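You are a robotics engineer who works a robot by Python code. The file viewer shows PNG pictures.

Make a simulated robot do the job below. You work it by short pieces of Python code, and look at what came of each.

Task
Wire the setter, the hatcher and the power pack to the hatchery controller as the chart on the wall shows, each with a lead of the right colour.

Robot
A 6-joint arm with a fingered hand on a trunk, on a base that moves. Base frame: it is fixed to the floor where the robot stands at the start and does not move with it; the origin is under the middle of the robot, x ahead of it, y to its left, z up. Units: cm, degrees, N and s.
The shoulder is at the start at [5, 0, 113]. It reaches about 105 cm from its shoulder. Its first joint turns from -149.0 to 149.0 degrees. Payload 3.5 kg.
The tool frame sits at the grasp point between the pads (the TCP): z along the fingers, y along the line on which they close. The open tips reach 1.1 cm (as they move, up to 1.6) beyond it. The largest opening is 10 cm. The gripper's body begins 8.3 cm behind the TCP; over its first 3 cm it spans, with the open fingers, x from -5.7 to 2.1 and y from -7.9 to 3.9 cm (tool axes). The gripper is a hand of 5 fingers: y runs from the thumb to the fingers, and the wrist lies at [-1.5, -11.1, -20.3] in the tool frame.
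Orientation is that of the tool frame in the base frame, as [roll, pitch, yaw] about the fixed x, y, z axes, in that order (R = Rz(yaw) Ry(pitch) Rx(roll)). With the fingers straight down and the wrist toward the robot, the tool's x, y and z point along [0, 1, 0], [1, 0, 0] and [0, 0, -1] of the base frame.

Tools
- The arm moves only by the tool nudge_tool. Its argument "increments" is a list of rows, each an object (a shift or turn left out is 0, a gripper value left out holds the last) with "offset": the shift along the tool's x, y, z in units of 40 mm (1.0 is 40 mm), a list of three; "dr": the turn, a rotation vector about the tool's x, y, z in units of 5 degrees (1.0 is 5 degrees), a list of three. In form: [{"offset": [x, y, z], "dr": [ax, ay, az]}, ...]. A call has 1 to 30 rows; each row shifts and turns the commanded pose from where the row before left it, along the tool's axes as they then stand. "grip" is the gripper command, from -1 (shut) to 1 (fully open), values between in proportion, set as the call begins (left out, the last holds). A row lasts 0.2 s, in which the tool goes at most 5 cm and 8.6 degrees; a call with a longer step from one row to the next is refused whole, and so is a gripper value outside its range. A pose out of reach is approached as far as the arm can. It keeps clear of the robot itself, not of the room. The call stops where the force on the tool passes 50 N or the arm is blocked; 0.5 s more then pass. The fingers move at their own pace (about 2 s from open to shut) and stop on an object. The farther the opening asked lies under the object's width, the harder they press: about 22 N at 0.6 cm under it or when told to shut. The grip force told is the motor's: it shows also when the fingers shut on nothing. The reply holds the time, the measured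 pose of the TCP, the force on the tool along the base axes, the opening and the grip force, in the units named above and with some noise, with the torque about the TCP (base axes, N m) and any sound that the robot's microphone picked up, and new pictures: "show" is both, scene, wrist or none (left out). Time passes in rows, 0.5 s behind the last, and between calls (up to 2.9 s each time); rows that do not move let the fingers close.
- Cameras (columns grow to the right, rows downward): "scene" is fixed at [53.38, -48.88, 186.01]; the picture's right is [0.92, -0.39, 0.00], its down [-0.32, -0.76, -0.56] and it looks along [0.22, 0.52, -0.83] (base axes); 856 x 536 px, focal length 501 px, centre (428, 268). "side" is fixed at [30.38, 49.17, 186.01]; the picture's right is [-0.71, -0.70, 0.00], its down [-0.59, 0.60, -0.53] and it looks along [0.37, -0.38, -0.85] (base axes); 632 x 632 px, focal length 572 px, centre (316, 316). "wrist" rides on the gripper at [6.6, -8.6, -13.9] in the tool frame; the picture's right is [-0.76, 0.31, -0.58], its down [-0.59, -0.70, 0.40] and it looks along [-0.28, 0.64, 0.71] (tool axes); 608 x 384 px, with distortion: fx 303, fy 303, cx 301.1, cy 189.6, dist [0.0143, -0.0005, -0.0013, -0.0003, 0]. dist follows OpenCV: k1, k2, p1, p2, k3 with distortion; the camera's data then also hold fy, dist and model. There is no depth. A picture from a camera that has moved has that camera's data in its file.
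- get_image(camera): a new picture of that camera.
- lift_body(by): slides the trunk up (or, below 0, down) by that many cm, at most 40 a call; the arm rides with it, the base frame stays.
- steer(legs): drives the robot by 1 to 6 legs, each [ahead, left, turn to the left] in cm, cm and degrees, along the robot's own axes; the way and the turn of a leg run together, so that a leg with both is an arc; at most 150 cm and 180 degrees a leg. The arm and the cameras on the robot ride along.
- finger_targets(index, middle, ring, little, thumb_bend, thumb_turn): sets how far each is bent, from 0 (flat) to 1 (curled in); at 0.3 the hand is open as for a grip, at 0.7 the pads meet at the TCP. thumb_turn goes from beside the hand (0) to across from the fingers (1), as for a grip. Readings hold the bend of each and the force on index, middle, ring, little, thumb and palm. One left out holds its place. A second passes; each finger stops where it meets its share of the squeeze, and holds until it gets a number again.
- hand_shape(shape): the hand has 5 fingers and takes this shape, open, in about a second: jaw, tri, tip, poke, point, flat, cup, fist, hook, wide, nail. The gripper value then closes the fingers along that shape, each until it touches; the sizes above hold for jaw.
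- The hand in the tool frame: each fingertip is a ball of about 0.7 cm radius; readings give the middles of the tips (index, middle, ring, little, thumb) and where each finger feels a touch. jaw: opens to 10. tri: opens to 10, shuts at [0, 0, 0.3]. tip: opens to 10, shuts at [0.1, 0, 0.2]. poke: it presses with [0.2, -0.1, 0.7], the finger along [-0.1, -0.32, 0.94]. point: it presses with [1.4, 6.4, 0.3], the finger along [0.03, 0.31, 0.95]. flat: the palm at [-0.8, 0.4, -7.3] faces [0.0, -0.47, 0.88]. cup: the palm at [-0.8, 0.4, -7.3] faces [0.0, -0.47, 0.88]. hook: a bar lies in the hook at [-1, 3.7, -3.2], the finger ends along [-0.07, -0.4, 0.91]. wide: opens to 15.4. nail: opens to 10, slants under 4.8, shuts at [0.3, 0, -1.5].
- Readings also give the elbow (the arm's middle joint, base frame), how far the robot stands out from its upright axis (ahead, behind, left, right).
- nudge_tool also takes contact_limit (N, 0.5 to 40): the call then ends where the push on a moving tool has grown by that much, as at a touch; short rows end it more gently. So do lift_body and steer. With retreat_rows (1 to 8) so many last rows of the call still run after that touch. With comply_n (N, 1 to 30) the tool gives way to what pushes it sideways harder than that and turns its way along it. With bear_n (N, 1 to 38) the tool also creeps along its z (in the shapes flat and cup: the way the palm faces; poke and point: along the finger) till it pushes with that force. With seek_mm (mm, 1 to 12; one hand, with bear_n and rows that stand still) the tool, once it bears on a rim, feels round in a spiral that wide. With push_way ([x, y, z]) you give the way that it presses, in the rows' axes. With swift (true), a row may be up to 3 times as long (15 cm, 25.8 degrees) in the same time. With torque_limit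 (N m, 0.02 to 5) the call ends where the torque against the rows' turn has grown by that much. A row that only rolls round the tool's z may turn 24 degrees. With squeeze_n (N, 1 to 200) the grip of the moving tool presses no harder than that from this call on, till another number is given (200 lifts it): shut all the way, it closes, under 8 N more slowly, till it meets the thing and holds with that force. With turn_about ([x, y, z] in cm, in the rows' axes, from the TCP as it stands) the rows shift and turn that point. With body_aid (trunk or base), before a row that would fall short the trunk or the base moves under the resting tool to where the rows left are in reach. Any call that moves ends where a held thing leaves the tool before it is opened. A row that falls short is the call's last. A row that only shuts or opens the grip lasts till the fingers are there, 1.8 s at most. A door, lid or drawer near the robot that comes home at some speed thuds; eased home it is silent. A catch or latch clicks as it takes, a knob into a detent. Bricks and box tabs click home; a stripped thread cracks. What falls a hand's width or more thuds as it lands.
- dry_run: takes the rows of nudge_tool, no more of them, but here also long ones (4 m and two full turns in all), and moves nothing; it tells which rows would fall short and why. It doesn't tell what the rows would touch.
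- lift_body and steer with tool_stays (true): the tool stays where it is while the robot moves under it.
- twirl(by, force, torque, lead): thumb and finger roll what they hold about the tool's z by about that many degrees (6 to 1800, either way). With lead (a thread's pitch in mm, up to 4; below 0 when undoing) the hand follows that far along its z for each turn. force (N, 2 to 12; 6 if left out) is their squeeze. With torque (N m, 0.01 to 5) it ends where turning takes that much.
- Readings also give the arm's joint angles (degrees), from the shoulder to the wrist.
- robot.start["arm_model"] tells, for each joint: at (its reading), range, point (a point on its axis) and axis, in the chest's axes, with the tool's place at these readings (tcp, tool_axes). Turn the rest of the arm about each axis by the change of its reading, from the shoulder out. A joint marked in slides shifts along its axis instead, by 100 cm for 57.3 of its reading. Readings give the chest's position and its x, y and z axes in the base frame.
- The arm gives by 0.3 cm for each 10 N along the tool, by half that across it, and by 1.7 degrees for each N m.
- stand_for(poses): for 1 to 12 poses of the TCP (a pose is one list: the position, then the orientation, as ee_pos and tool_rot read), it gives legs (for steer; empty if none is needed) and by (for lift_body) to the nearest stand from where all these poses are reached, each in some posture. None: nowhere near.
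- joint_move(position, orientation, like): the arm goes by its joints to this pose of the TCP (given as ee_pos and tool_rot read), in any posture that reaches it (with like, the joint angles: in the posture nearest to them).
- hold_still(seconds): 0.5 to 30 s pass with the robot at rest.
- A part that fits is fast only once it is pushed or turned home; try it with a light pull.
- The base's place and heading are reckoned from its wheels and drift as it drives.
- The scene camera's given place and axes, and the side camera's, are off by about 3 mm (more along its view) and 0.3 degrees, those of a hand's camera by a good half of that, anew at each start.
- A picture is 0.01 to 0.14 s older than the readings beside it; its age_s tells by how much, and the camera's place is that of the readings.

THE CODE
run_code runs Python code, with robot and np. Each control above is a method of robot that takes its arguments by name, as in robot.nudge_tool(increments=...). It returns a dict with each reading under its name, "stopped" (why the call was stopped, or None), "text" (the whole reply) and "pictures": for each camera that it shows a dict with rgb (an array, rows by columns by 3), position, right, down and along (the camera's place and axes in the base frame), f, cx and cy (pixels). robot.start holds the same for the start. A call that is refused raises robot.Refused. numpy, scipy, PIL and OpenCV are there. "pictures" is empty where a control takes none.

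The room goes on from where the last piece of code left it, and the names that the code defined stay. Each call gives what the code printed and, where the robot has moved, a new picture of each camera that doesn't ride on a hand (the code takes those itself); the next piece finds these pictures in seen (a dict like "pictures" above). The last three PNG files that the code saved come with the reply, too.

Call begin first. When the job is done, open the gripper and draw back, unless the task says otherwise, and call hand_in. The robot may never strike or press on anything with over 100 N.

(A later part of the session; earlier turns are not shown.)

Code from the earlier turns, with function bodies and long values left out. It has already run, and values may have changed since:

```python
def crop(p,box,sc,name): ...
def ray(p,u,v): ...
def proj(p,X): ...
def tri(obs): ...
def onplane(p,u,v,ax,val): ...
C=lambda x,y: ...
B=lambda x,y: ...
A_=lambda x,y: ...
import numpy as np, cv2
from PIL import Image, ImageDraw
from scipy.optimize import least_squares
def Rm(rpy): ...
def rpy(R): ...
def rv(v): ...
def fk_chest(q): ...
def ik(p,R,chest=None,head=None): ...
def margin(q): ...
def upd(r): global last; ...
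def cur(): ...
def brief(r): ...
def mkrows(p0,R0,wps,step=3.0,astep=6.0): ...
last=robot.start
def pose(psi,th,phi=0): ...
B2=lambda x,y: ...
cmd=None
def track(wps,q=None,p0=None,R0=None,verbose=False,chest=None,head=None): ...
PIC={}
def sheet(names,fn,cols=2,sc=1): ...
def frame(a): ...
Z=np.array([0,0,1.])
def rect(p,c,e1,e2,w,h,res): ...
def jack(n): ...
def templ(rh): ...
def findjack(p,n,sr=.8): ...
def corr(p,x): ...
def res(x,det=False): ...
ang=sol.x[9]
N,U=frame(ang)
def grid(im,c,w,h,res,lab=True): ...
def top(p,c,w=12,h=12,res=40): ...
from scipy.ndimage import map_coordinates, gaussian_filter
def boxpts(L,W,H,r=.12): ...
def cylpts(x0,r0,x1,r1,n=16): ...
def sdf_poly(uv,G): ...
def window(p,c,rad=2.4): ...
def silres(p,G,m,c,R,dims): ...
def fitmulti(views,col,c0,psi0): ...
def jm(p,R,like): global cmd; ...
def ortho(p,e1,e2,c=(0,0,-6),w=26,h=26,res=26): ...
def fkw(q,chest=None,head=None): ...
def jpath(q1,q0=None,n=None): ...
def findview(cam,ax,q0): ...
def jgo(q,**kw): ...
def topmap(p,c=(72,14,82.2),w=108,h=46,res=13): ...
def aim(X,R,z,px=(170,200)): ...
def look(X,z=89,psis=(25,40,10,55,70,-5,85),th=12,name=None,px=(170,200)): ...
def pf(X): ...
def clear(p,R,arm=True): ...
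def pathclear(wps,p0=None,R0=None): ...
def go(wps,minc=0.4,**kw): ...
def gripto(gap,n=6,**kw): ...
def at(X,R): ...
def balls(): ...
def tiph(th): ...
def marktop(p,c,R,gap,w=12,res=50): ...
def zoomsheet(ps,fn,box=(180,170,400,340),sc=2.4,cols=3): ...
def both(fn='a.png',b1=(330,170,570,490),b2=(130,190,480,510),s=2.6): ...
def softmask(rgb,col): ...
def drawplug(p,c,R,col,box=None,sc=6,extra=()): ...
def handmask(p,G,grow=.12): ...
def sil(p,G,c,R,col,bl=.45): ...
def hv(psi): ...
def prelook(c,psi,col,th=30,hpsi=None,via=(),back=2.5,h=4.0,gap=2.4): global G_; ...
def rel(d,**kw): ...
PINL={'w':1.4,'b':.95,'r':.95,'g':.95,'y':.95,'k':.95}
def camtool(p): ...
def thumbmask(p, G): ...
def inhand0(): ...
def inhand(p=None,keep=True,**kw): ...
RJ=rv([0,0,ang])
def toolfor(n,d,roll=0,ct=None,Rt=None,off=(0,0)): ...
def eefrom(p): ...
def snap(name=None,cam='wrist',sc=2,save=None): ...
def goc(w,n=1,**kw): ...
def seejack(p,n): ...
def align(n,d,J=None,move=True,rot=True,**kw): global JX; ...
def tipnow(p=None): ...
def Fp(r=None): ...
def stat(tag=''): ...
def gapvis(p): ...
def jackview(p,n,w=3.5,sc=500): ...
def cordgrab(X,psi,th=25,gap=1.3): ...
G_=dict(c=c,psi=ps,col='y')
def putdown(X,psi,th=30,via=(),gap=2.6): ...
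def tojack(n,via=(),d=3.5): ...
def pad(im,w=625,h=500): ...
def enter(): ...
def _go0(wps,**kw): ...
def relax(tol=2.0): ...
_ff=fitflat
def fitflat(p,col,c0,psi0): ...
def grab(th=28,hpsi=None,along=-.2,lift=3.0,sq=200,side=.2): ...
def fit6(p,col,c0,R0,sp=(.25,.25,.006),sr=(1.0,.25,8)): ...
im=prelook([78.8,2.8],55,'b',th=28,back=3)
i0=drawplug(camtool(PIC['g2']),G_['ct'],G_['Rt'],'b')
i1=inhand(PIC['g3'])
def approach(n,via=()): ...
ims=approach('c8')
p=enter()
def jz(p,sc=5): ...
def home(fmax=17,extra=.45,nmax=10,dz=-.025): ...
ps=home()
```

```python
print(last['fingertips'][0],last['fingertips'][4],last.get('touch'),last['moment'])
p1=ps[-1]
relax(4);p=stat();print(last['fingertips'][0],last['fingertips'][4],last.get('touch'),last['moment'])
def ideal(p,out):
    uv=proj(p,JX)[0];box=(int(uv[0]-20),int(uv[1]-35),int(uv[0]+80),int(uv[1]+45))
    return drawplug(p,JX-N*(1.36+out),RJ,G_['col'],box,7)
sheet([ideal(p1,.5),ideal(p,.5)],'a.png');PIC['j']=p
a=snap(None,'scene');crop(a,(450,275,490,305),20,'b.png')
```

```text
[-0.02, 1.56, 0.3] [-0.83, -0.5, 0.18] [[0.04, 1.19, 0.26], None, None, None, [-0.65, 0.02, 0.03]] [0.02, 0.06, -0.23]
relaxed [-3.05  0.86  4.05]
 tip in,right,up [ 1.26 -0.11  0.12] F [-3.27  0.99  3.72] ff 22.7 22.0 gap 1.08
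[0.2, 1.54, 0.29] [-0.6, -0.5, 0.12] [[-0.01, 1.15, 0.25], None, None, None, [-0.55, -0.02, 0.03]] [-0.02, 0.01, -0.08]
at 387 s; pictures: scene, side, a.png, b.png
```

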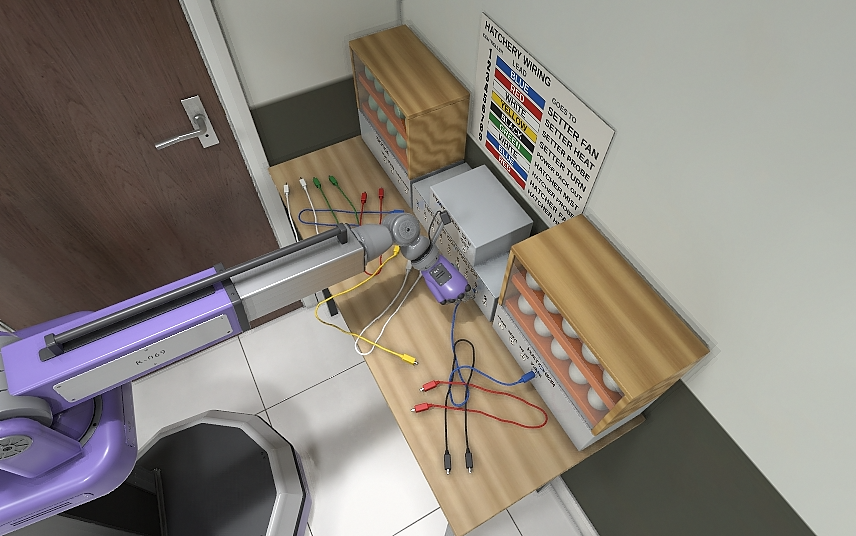

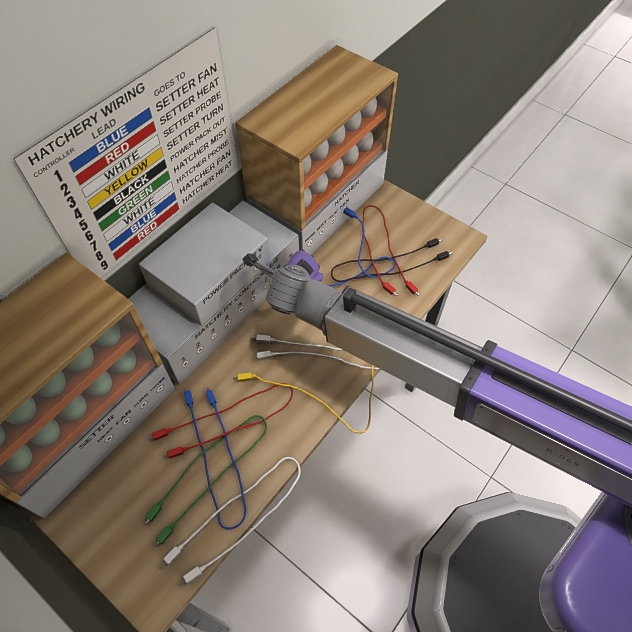

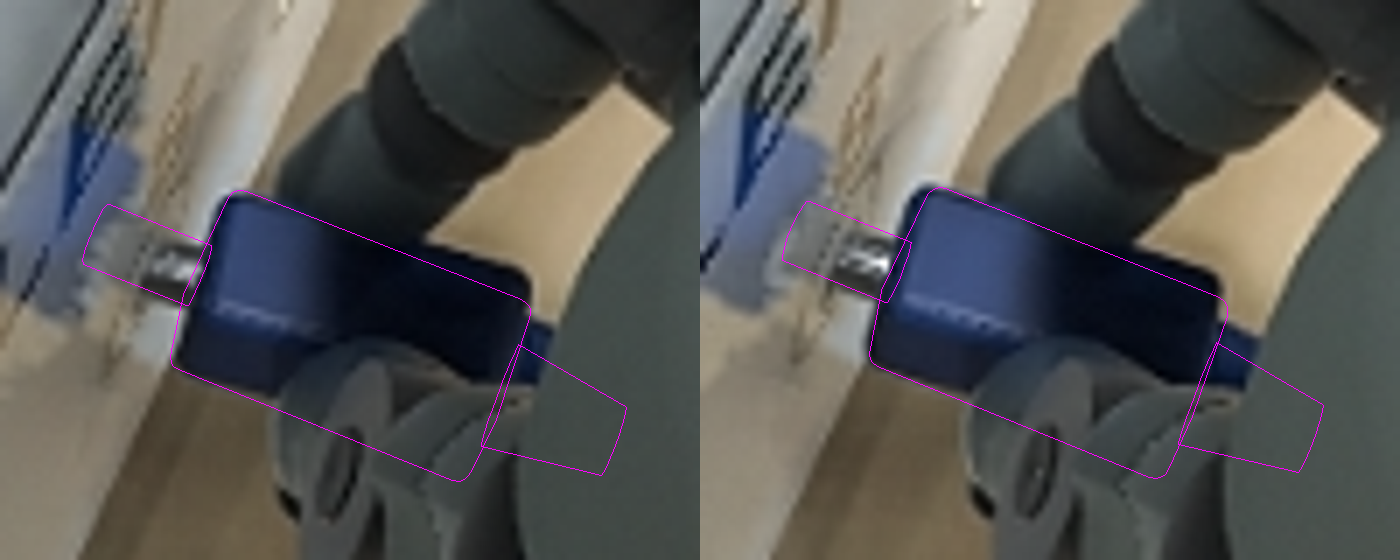

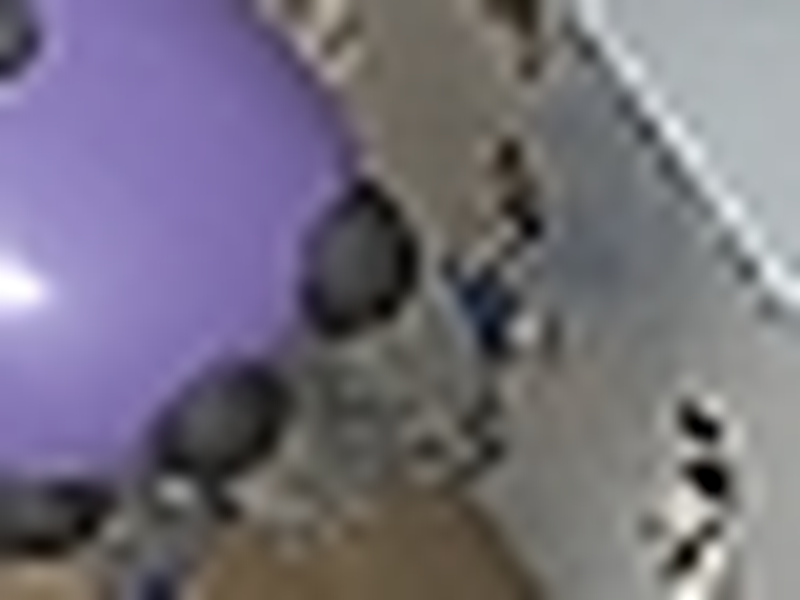

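```python
def MJ(p):
    e,R=p['ee'];F=np.array(last.get('mean force',last['contact_force']));M=np.array(last['moment'])+np.cross((e-JX)/100,F)
    return M
def steer_step(p,push,k=35):
    M=MJ(p);m=np.array([0,M@U,M[2]]);m=np.sign(m)*np.maximum(0,np.abs(m)-.02)
    th=np.clip(m*k,-4,4);w=U*th[1]+Z*th[2]      # degrees
    e,R=p['ee'];d=np.cross(np.radians(w),e-JX);d-=N*(d@N)
    p0,R0=cmd if cmd is not None else (e,R)
    return go((p0+d+N*push,rv(Z*th[2]*.5)@R0),step=.09,astep=1,quiet=True,minc=.1,contact_limit=14)
def statm():
    p=stat();M=MJ(p);print('      M pitch,yaw',round(M@U,3),round(M[2],3),'thumb x',last['fingertips'][4][0],'index x',last['fingertips'][0][0]);return p
p=statm();ps=[]
rel(U*.15,step=.1);p=statm()
for i in range(5):
    steer_step(p,.15);p=statm();ps.append(p)
    if Fp()[0]<-20: break
sheet([jz(p) for p in ps[-4:]],'a.png',cols=4,sc=.62)
```

```text
tip in,right,up [ 1.26 -0.11  0.12] F [-2.82  0.79  3.95] ff 22.7 22.0 gap 1.08
      M pitch,yaw 0.048 -0.088 thumb x -0.6 index x 0.2
 tip in,right,up [ 1.27 -0.13  0.12] F [-2.67  2.08  4.36] ff 22.0 19.8 gap 1.08
      M pitch,yaw 0.077 -0.054 thumb x -0.6 index x 0.2
 tip in,right,up [ 1.34 -0.06  0.1 ] F [-6.26  2.98  3.65] ff 22.2 19.6 gap 1.08
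      M pitch,yaw 0.026 -0.051 thumb x -0.7 index x 0.2
 tip in,right,up [1.38 0.12 0.07] F [-7.66  2.69  3.82] ff 22.0 20.4 gap 1.08
      M pitch,yaw 0.026 -0.096 thumb x -0.7 index x -0.06
 tip in,right,up [ 1.44 -0.11 -0.05] F [-10.14   4.39   2.6 ] ff 22.5 19.2 gap 1.08
      M pitch,yaw 0.031 -0.084 thumb x -0.84 index x -0.06
 tip in,right,up [1.49 0.07 0.01] F [-12.61   5.21   2.95] ff 22.2 18.5 gap 1.05
      M pitch,yaw -0.005 -0.058 thumb x -0.81 index x -0.06
 tip in,right,up [1.53 0.07 0.06] F [-14.23   7.04   2.3 ] ff 22.7 17.6 gap 1.05
      M pitch,yaw -0.025 -0.062 thumb x -0.91 index x -0.01
at 395 s; pictures: scene, side, a.png
```

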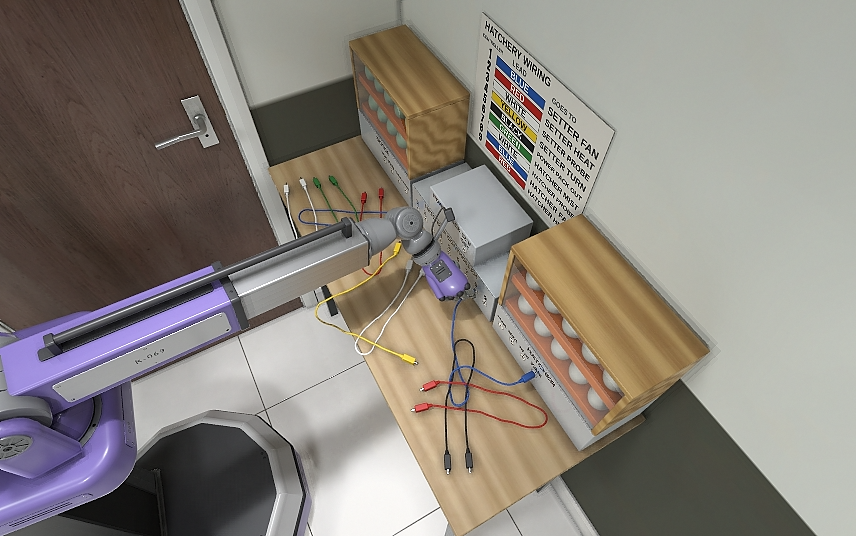

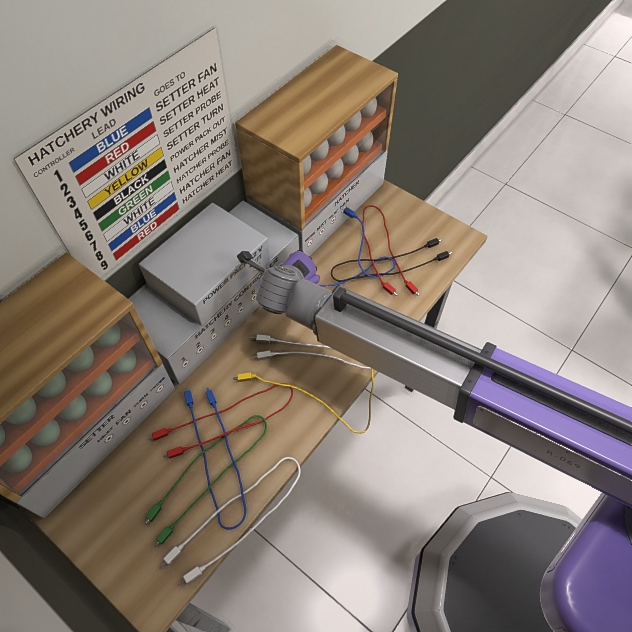

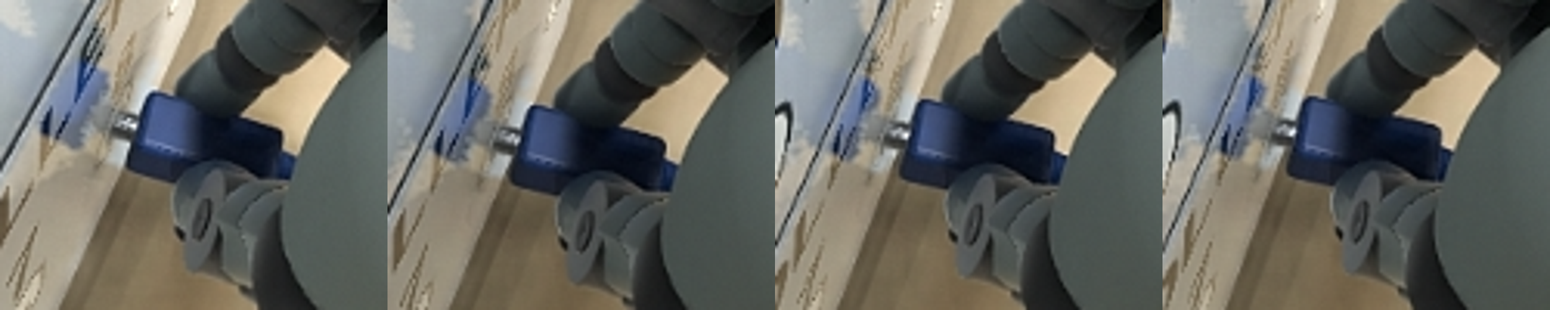

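```python
def unload(tol=1.2,n=8):
    for i in range(n):
        upd(robot.hold_still(seconds=.5));f=np.array(last['mean force'])
        if np.linalg.norm(f)<tol: break
        rel(np.clip(f*.035,-.35,.35),step=.12)
    print('unloaded',Fp())
unload();p=statm();s1=p
r=gripto(2.3,n=6);brief(r);s2=snap()
upd(robot.hold_still(seconds=1.5));s3=snap()
sheet([jz(s1),ideal(s2,.5)[:500,:625],ideal(s3,.5)[:500,:625]],'a.png',cols=3,sc=.8)
```

```text
unloaded [-0.63 -0.23  0.83]
 tip in,right,up [1.23 0.11 0.1 ] F [-0.92  0.22  0.58] ff 20.3 20.4 gap 1.01
      M pitch,yaw 0.022 -0.053 thumb x -0.66 index x 0.22
t 402.7 pos [85.57, 3.04, 87.22] rot [179.7, -27.5, 3.8] F [0.5, 0.3, 0.1] gap 2.51 gf 0.0 ff [0.0, 0.0, 0.0, 0.0, 0.0, 0.1] q [-11.0, 83.3, 0.0, 13.1, -44.1, -68.2, 118.1]
at 404 s; pictures: scene, side, a.png
```

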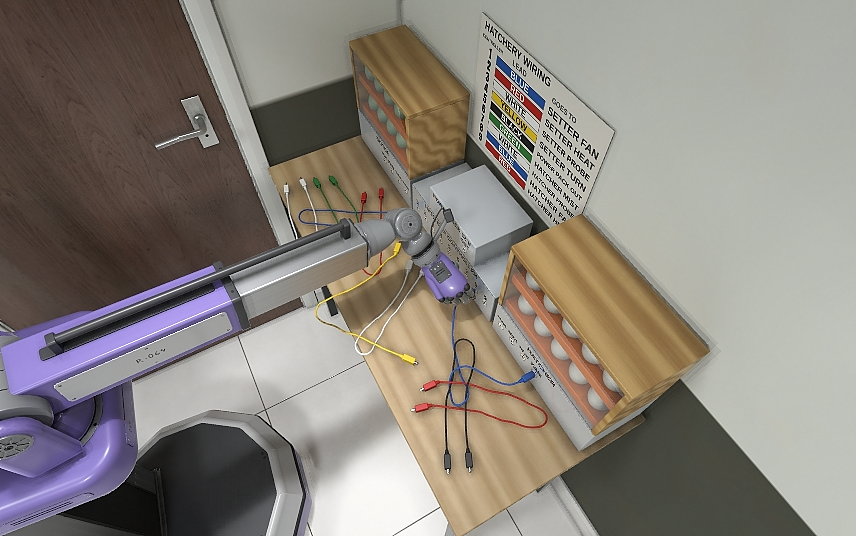

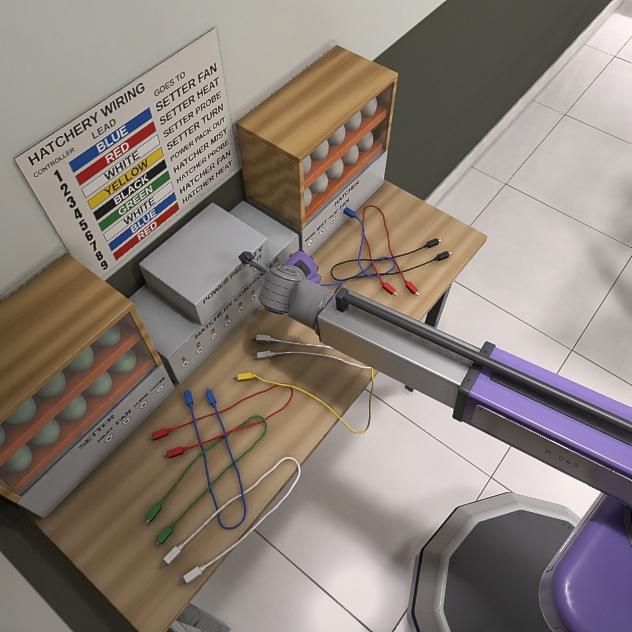

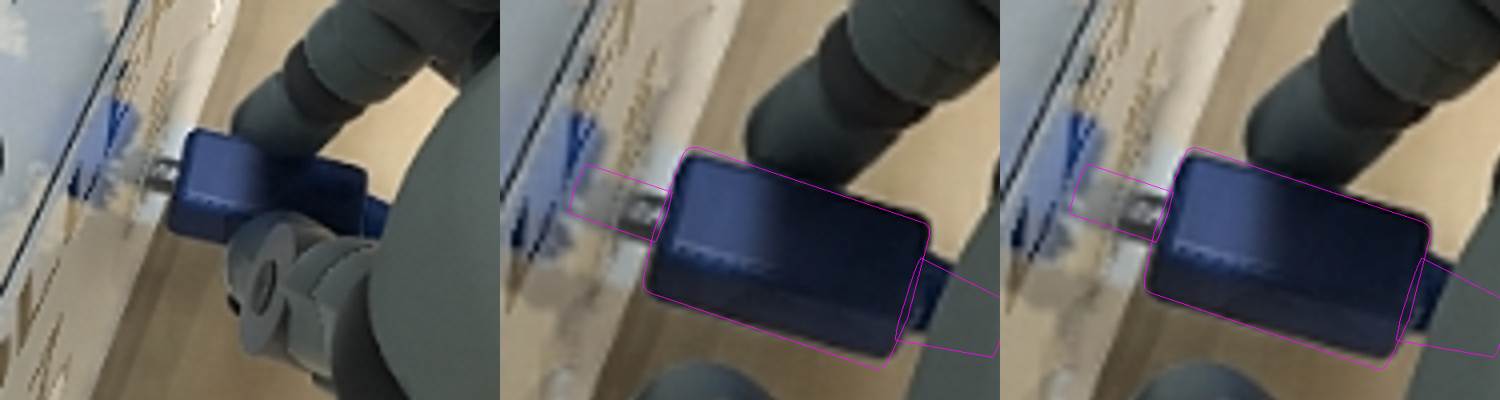

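```python
def regrip(out,th=50,behind=.45,yaw=0,dz=.05,side=.15):
    R=pose(ang+yaw,th);X=JX-N*(out+1.36+behind)+Z*dz-R[:,1]*side
    goc(at(X,R),step=.4,astep=3,contact_limit=5)
    upd(robot.hold_still(seconds=.5));s1=snap()
    r=gripto(0,n=7,squeeze_n=200);brief(r);p=snap();e,Rw=p['ee']
    G_['c1']=Rw.T@(JX-N*(out+1.36)-e);G_['R1']=Rw.T@RJ
    return s1,p
s1,s2=regrip(.5);p=statm();print(last['fingertips'][0],last['fingertips'][4],last.get('touch'))
sheet([jz(s1),jz(s2)],'a.png',cols=2,sc=.8)
```

```text
t 411.3 pos [84.86, 2.71, 86.64] rot [179.6, -49.9, 6.3] F [0.0, -0.5, -0.3] gap 0.75 gf 21.9 ff [21.3, 0.0, 0.0, 0.0, 21.3, 0.0] q [-10.9, 77.3, 0.0, 9.7, -60.1, -49.0, 142.7]   
 tip in,right,up [ 0.44 -0.    0.  ] F [ 0.32 -0.03 -0.06] ff 21.3 21.2 gap 0.75
      M pitch,yaw -0.002 -0.001 thumb x -0.06 index x 0.12
[0.12, 1.39, 0.31] [-0.06, -0.88, 0.24] [[0.02, 1.0, 0.29], None, None, None, [0.01, -0.24, 0.28]]
at 412 s; pictures: scene, side, a.png
```

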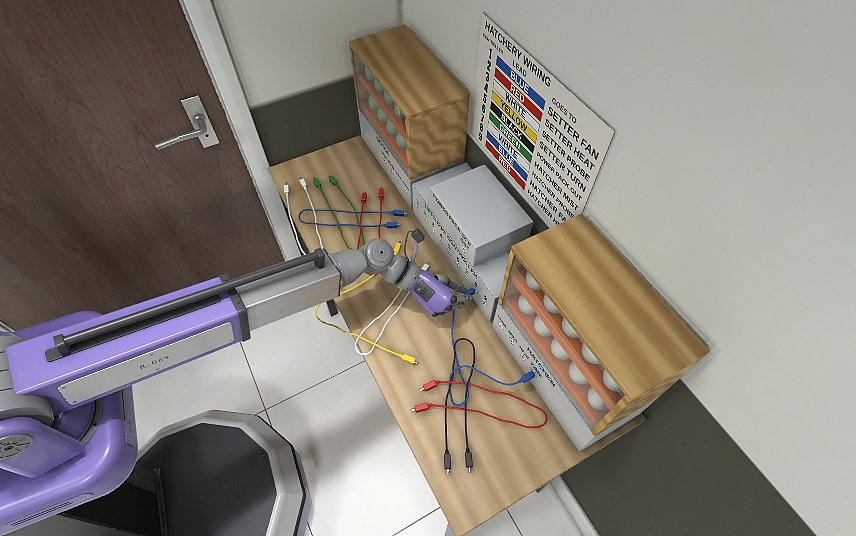

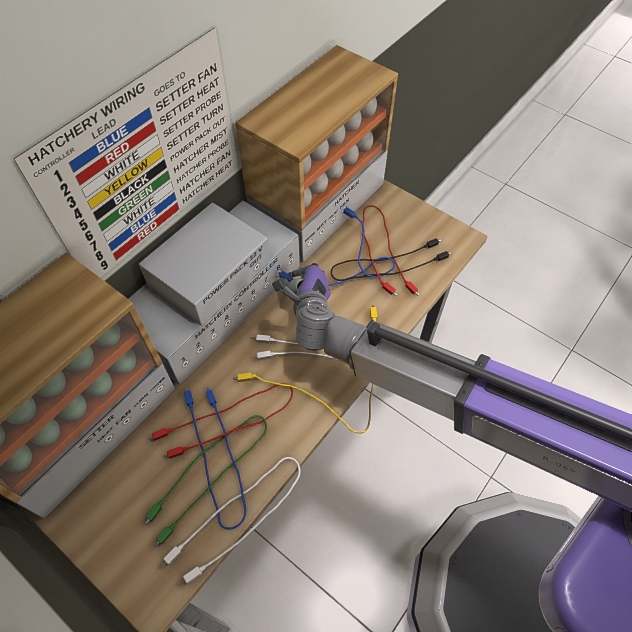

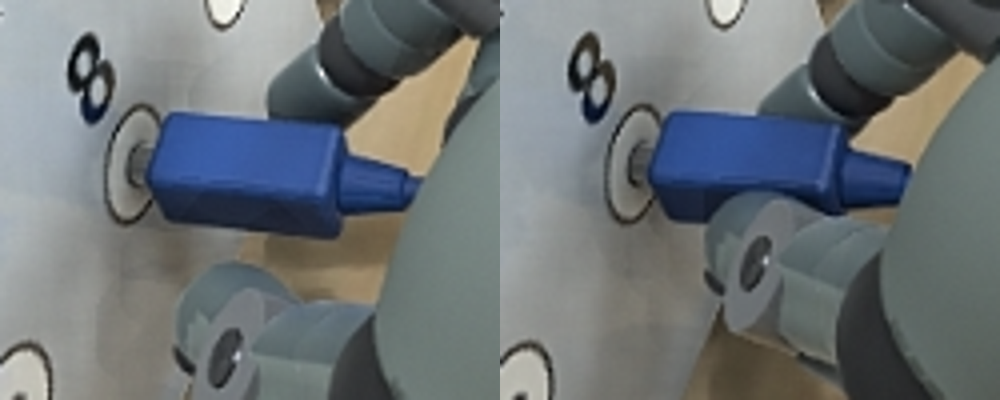

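```python
ps=[]
for i in range(6):
    rel(N*(.45 if i==0 else .25)-Z*.015,step=.12,contact_limit=16);p=statm();ps.append(p)
    if Fp()[0]<-19 or tipnow(p)[0]>1.35: break
sheet([jz(p) for p in ps[-4:]],'a.png',cols=4,sc=.62)
```

```text
tip in,right,up [ 0.6   0.07 -0.2 ] F [-7.87  0.85  0.26] ff 21.3 21.4 gap 0.82
      M pitch,yaw -0.013 -0.007 thumb x -0.11 index x 0.12
 tip in,right,up [0.65 0.08 0.09] F [-11.95  -0.78   0.09] ff 20.5 22.7 gap 0.82
      M pitch,yaw -0.035 -0.065 thumb x -0.15 index x 0.12
 tip in,right,up [ 0.77  0.05 -0.11] F [-16.13   0.49  -0.01] ff 20.8 22.9 gap 0.83
      M pitch,yaw -0.024 -0.069 thumb x -0.15 index x 0.1
 tip in,right,up [0.97 0.15 0.08] F [-16.23  -1.02   0.14] ff 20.1 23.6 gap 0.81
      M pitch,yaw -0.032 -0.156 thumb x -0.49 index x 0.16
 tip in,right,up [1.21 0.01 0.05] F [-17.22  -2.08   0.74] ff 20.2 24.5 gap 0.83
      M pitch,yaw 0.007 -0.15 thumb x -0.65 index x 0.16
 tip in,right,up [1.38 0.03 0.01] F [-19.18  -1.77   2.07] ff 20.4 25.1 gap 0.82
      M pitch,yaw 0.029 -0.211 thumb x -0.92 index x 0.16
at 421 s; pictures: scene, side, a.png
```

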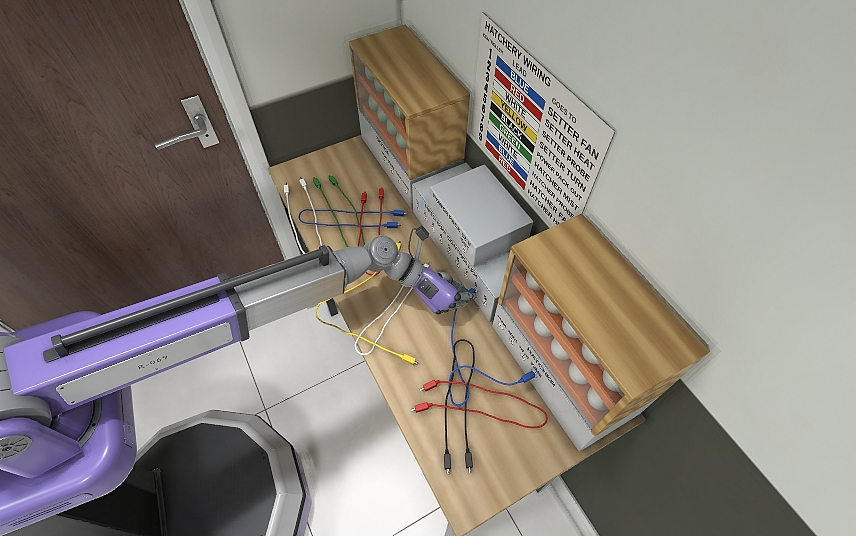

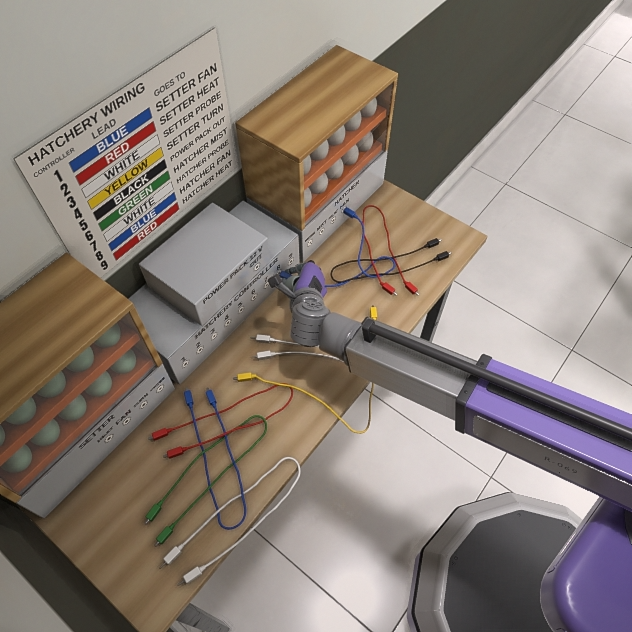

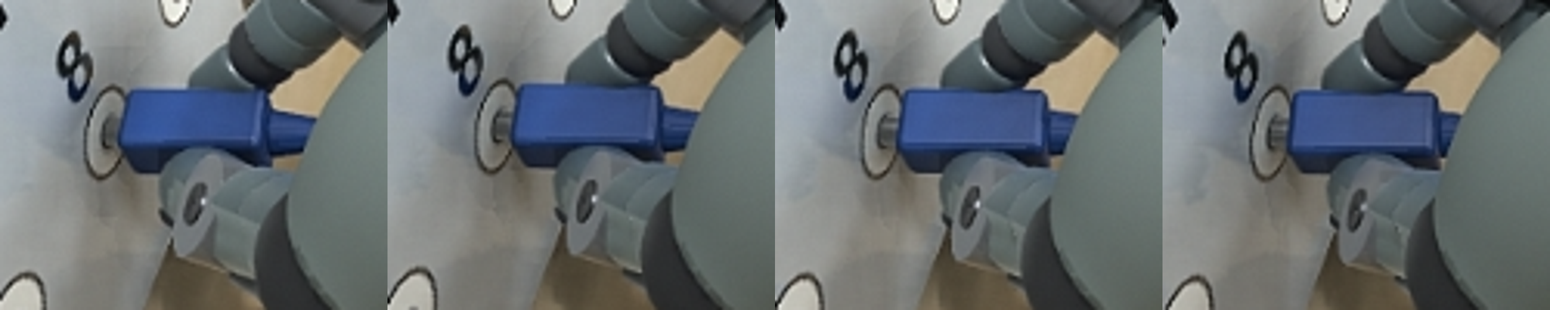

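```python
unload();gripto(2.2,n=6)
s1,s2=regrip(.5,th=55,behind=1.36+.8,side=.25);p=statm();print(last['fingertips'][0],last['fingertips'][4],last.get('touch'))
ps=[]
for i in range(3):
    rel(N*.3,step=.12,contact_limit=16);p=statm();ps.append(p)
    if Fp()[0]<-22: break
sheet([jz(s1),jz(s2)]+[jz(p) for p in ps[-2:]],'a.png',cols=4,sc=.62)
```

```text
unloaded [-0.18  0.67  0.53]
t 435.8 pos [83.05, 2.62, 86.79] rot [-179.9, -54.8, 5.9] F [-1.0, 0.1, -0.1] gap 0.39 gf 9.9 ff [8.5, 0.0, 0.0, 0.0, 8.0, 0.1] q [-11.2, 75.6, 0.0, 8.3, -65.5, -46.2, 150.8]   
 tip in,right,up [ 0.45  0.   -0.  ] F [-0.57  0.53 -0.21] ff 8.6 7.9 gap 0.39
      M pitch,yaw 0.002 0.035 thumb x 0.02 index x 0.12
[0.12, 0.98, 0.11] [0.02, -0.53, 0.35] [[0.03, 0.57, 0.34], None, None, None, [-0.04, 0.03, 0.35]]
 tip in,right,up [0.61 0.11 0.23] F [-5.02  0.45  3.37] ff 0.0 0.1 gap 0.0
      M pitch,yaw 0.133 -0.011 thumb x -0.31 index x 0.33
 tip in,right,up [0.56 0.18 0.34] F [-11.94   0.4    2.44] ff 16.2 0.0 gap 0.0
      M pitch,yaw 0.074 -0.066 thumb x -0.31 index x 0.33
 tip in,right,up [0.74 0.26 0.33] F [-16.06   0.52   3.29] ff 22.4 0.0 gap 0.0
      M pitch,yaw 0.056 -0.068 thumb x -0.31 index x 0.33
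at 441 s; pictures: scene, side, a.png
```

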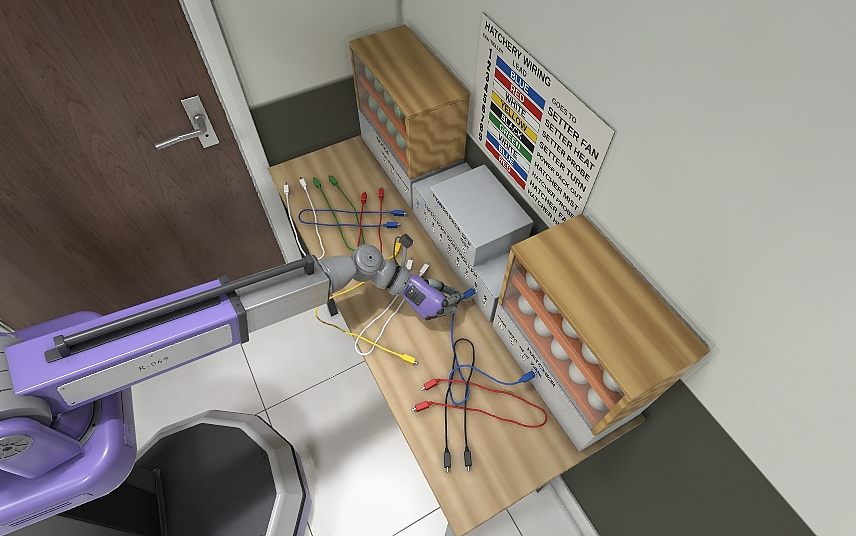

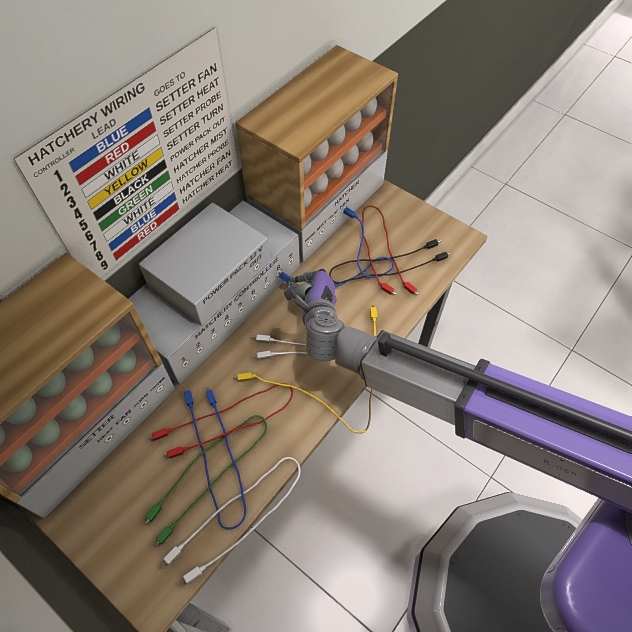

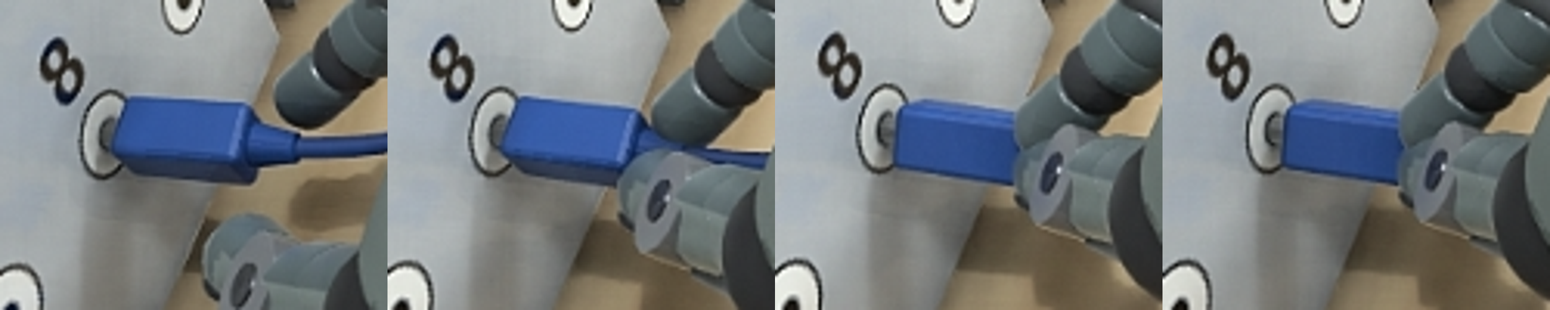

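```python
ps=[]
for i in range(4):
    rel(N*.2-Z*.04+U*.03,step=.1,contact_limit=12);p=statm();ps.append(p);print(last.get('touch'))
    if Fp()[0]<-26 or Fp()[0]>-8: break
sheet([jz(p) for p in ps[-4:]],'a.png',cols=4,sc=.62)
```

```text
tip in,right,up [0.64 0.12 0.25] F [-19.43   0.45   6.13] ff 25.2 0.0 gap 0.0
      M pitch,yaw 0.198 -0.009 thumb x -0.26 index x 0.36
[[0.21, 0.27, 0.45], None, None, None, None]
 tip in,right,up [0.99 0.14 0.54] F [-19.74   0.91   7.64] ff 23.9 0.0 gap 0.0
      M pitch,yaw 0.205 -0.009 thumb x -0.33 index x 0.36
[[0.04, 0.32, 0.57], None, None, None, None]
 tip in,right,up [1.59 0.09 0.45] F [-8.5  -0.13  8.9 ] ff 12.4 9.9 gap 0.0
      M pitch,yaw 0.247 0.015 thumb x -0.17 index x 0.3
[[-0.07, 0.36, 0.54], None, None, None, [-0.33, -0.13, 0.58]]
 tip in,right,up [1.68 0.08 0.48] F [-9.71  1.65 10.49] ff 15.0 8.9 gap 0.0
      M pitch,yaw 0.284 0.015 thumb x -0.17 index x 0.3
[[-0.11, 0.4, 0.59], None, None, None, [-0.29, 0.01, 0.54]]
at 450 s; pictures: scene, side, a.png
```

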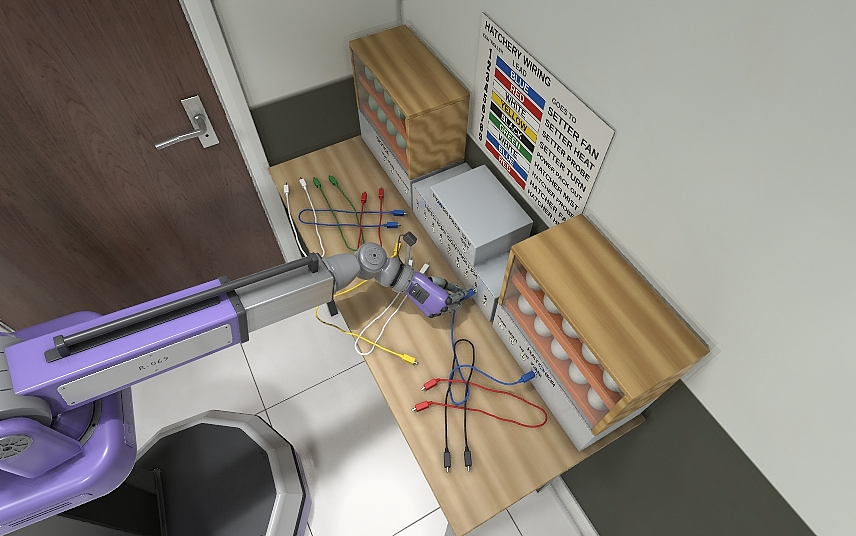

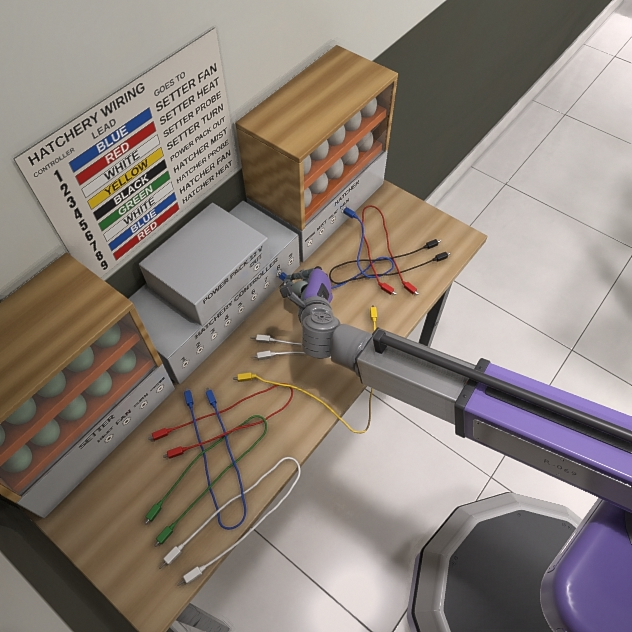

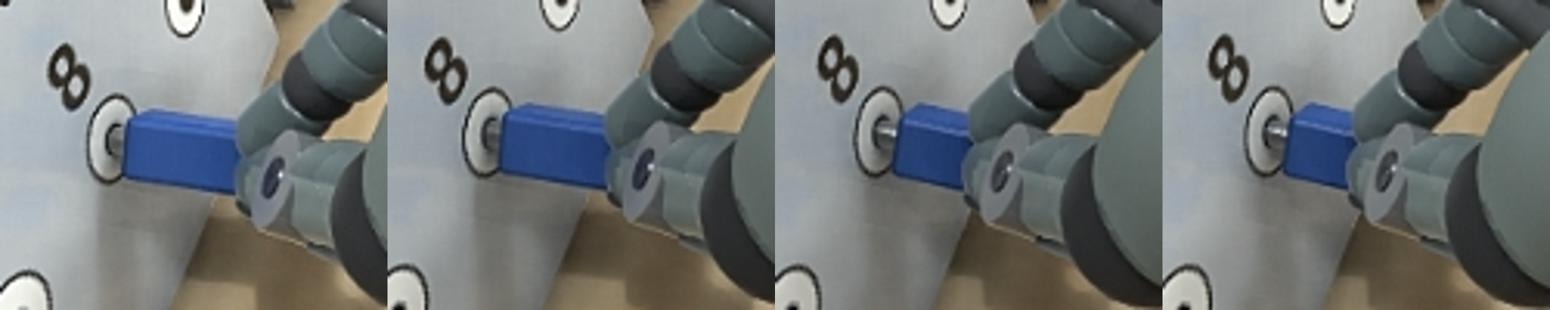

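```python
r=rel(Z*.9-N*.5,step=.3);print(r['text'][-200:]);p=statm()
rel(Z*1.2-N*1.0,step=.5,grip=2.3/5-1);gripto(2.3,n=5);s2=snap()
sheet([jz(p),ideal(s2,.5)[:500,:625]],'a.png',cols=2)
```

```text
]
robot x, y, heading: [0.02, -0.32, 0.3]
stands out: [85.6, 31.0, 31.0, 31.0]
chest position: [0.11, 0.09, 112.95]
chest axes: [[1.0, 0.0001, -0.0007], [-0.0001, 1.0, -0.0009], [0.0007, 0.0009, 1.0]]
 tip in,right,up [1.69 0.11 0.9 ] F [-0.35  0.14  1.26] ff 0.1 0.1 gap 0.0
      M pitch,yaw 0.035 -0.015 thumb x -0.25 index x 0.29
at 454 s; pictures: scene, side, a.png
```

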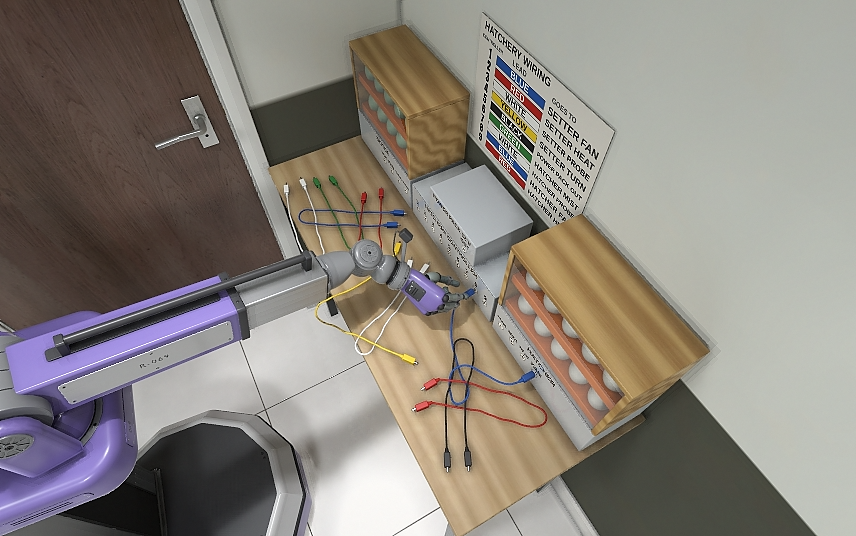

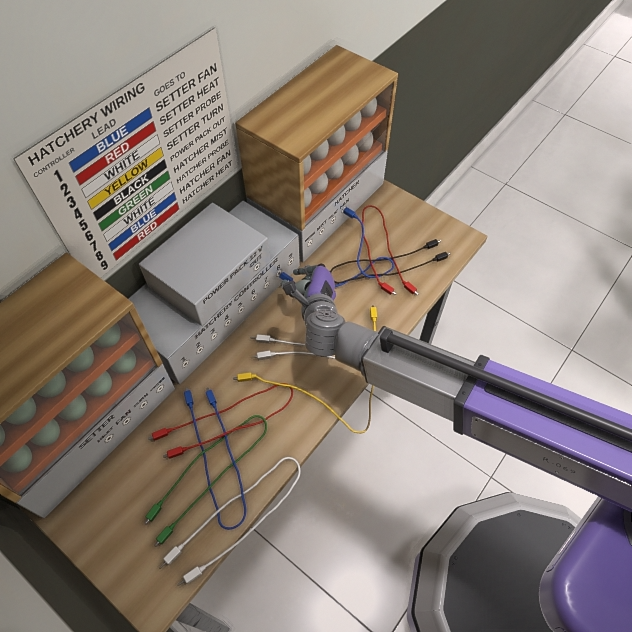

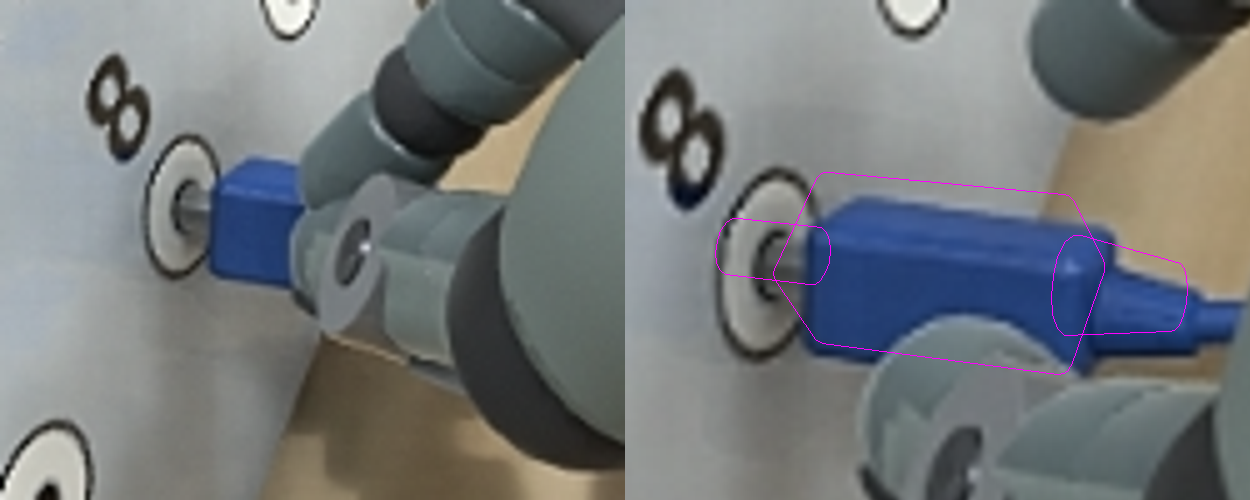

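```python
gripto(2.7,n=5)
print(clear(*at(JX-N*2.3,pose(ang,62))),clear(*at(JX-N*2.3,pose(ang,68))))
s1,s2=regrip(.6,th=62,behind=.5,side=.2,dz=-.05);p=statm();print(last['fingertips'][0],last['fingertips'][4],last.get('touch'))
sheet([jz(s1),jz(s2)],'a.png',cols=2,sc=.8)
```

```text
(1.93, 'table', 6) (1.26, 'table', 6)
t 460.9 pos [84.63, 2.75, 86.65] rot [179.5, -61.8, 6.1] F [-0.4, 0.5, -0.8] gap 0.59 gf 10.8 ff [0.0, 0.0, 0.1, 0.0, 0.1, 0.1] q [-11.3, 73.6, 0.0, 8.9, -75.0, -43.7, 163.0] STOP: stopped in row 5: the held thing left the tool; the commanded pose is now the measured one 
 tip in,right,up [ 0.35 -0.01  0.  ] F [ 0.04 -0.08 -0.05] ff 0.0 0.0 gap 0.0
      M pitch,yaw 0.021 -0.002 thumb x 0.19 index x 0.3
[0.3, 0.81, 0.16] [0.19, -0.67, 0.31] None
at 462 s; pictures: scene, side, a.png
```

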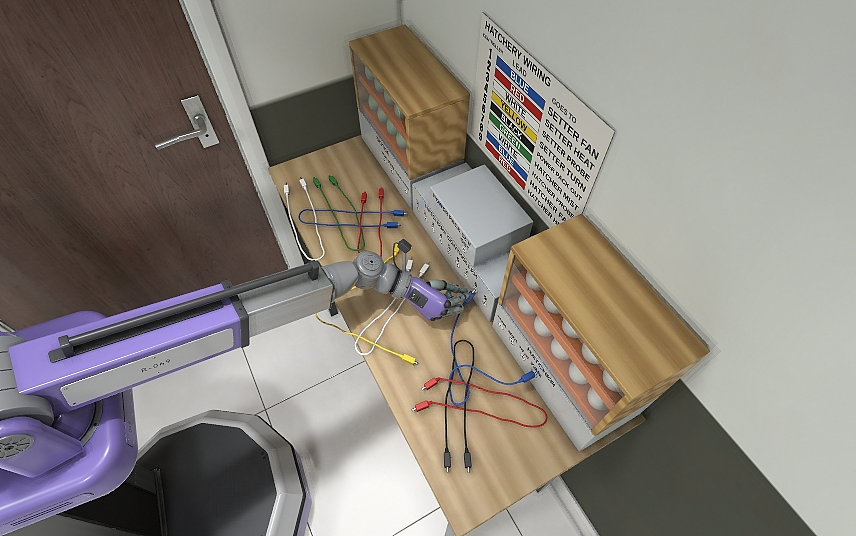

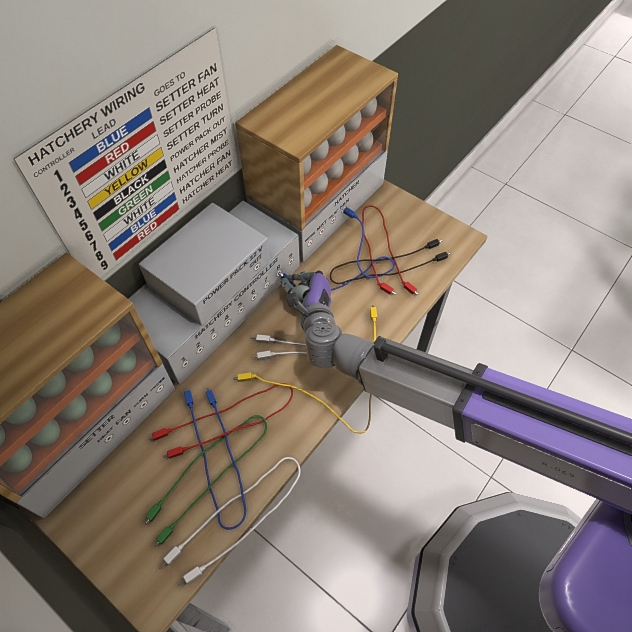

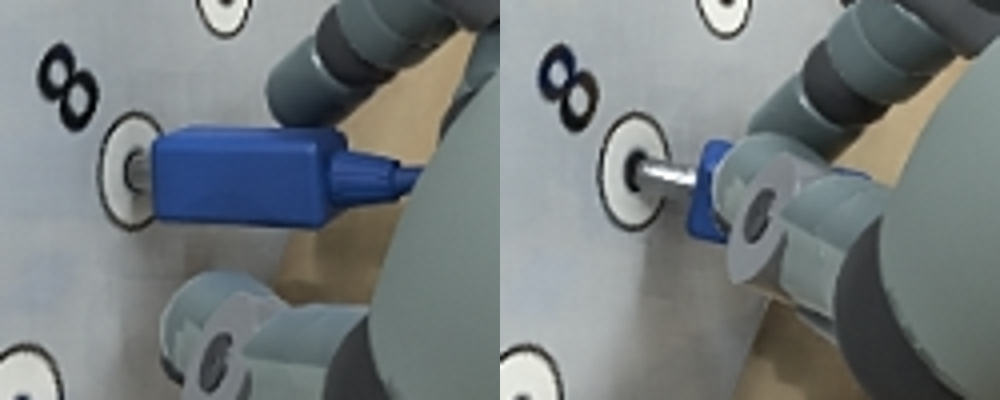

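```python
s0=snap()
rel(Z*2.5-N*1.5,step=.6,grip=2.4/5-1,contact_limit=4)
go(at(jack('c8')-N*9+Z*3,pose(30,30)),quiet=True,step=1.5);upd(robot.hold_still(seconds=.5));p=snap('t')
sheet([s0['rgb'],p['rgb']],'a.png',sc=1.3)
```

```text
at 468 s; pictures: scene, side, a.png
```

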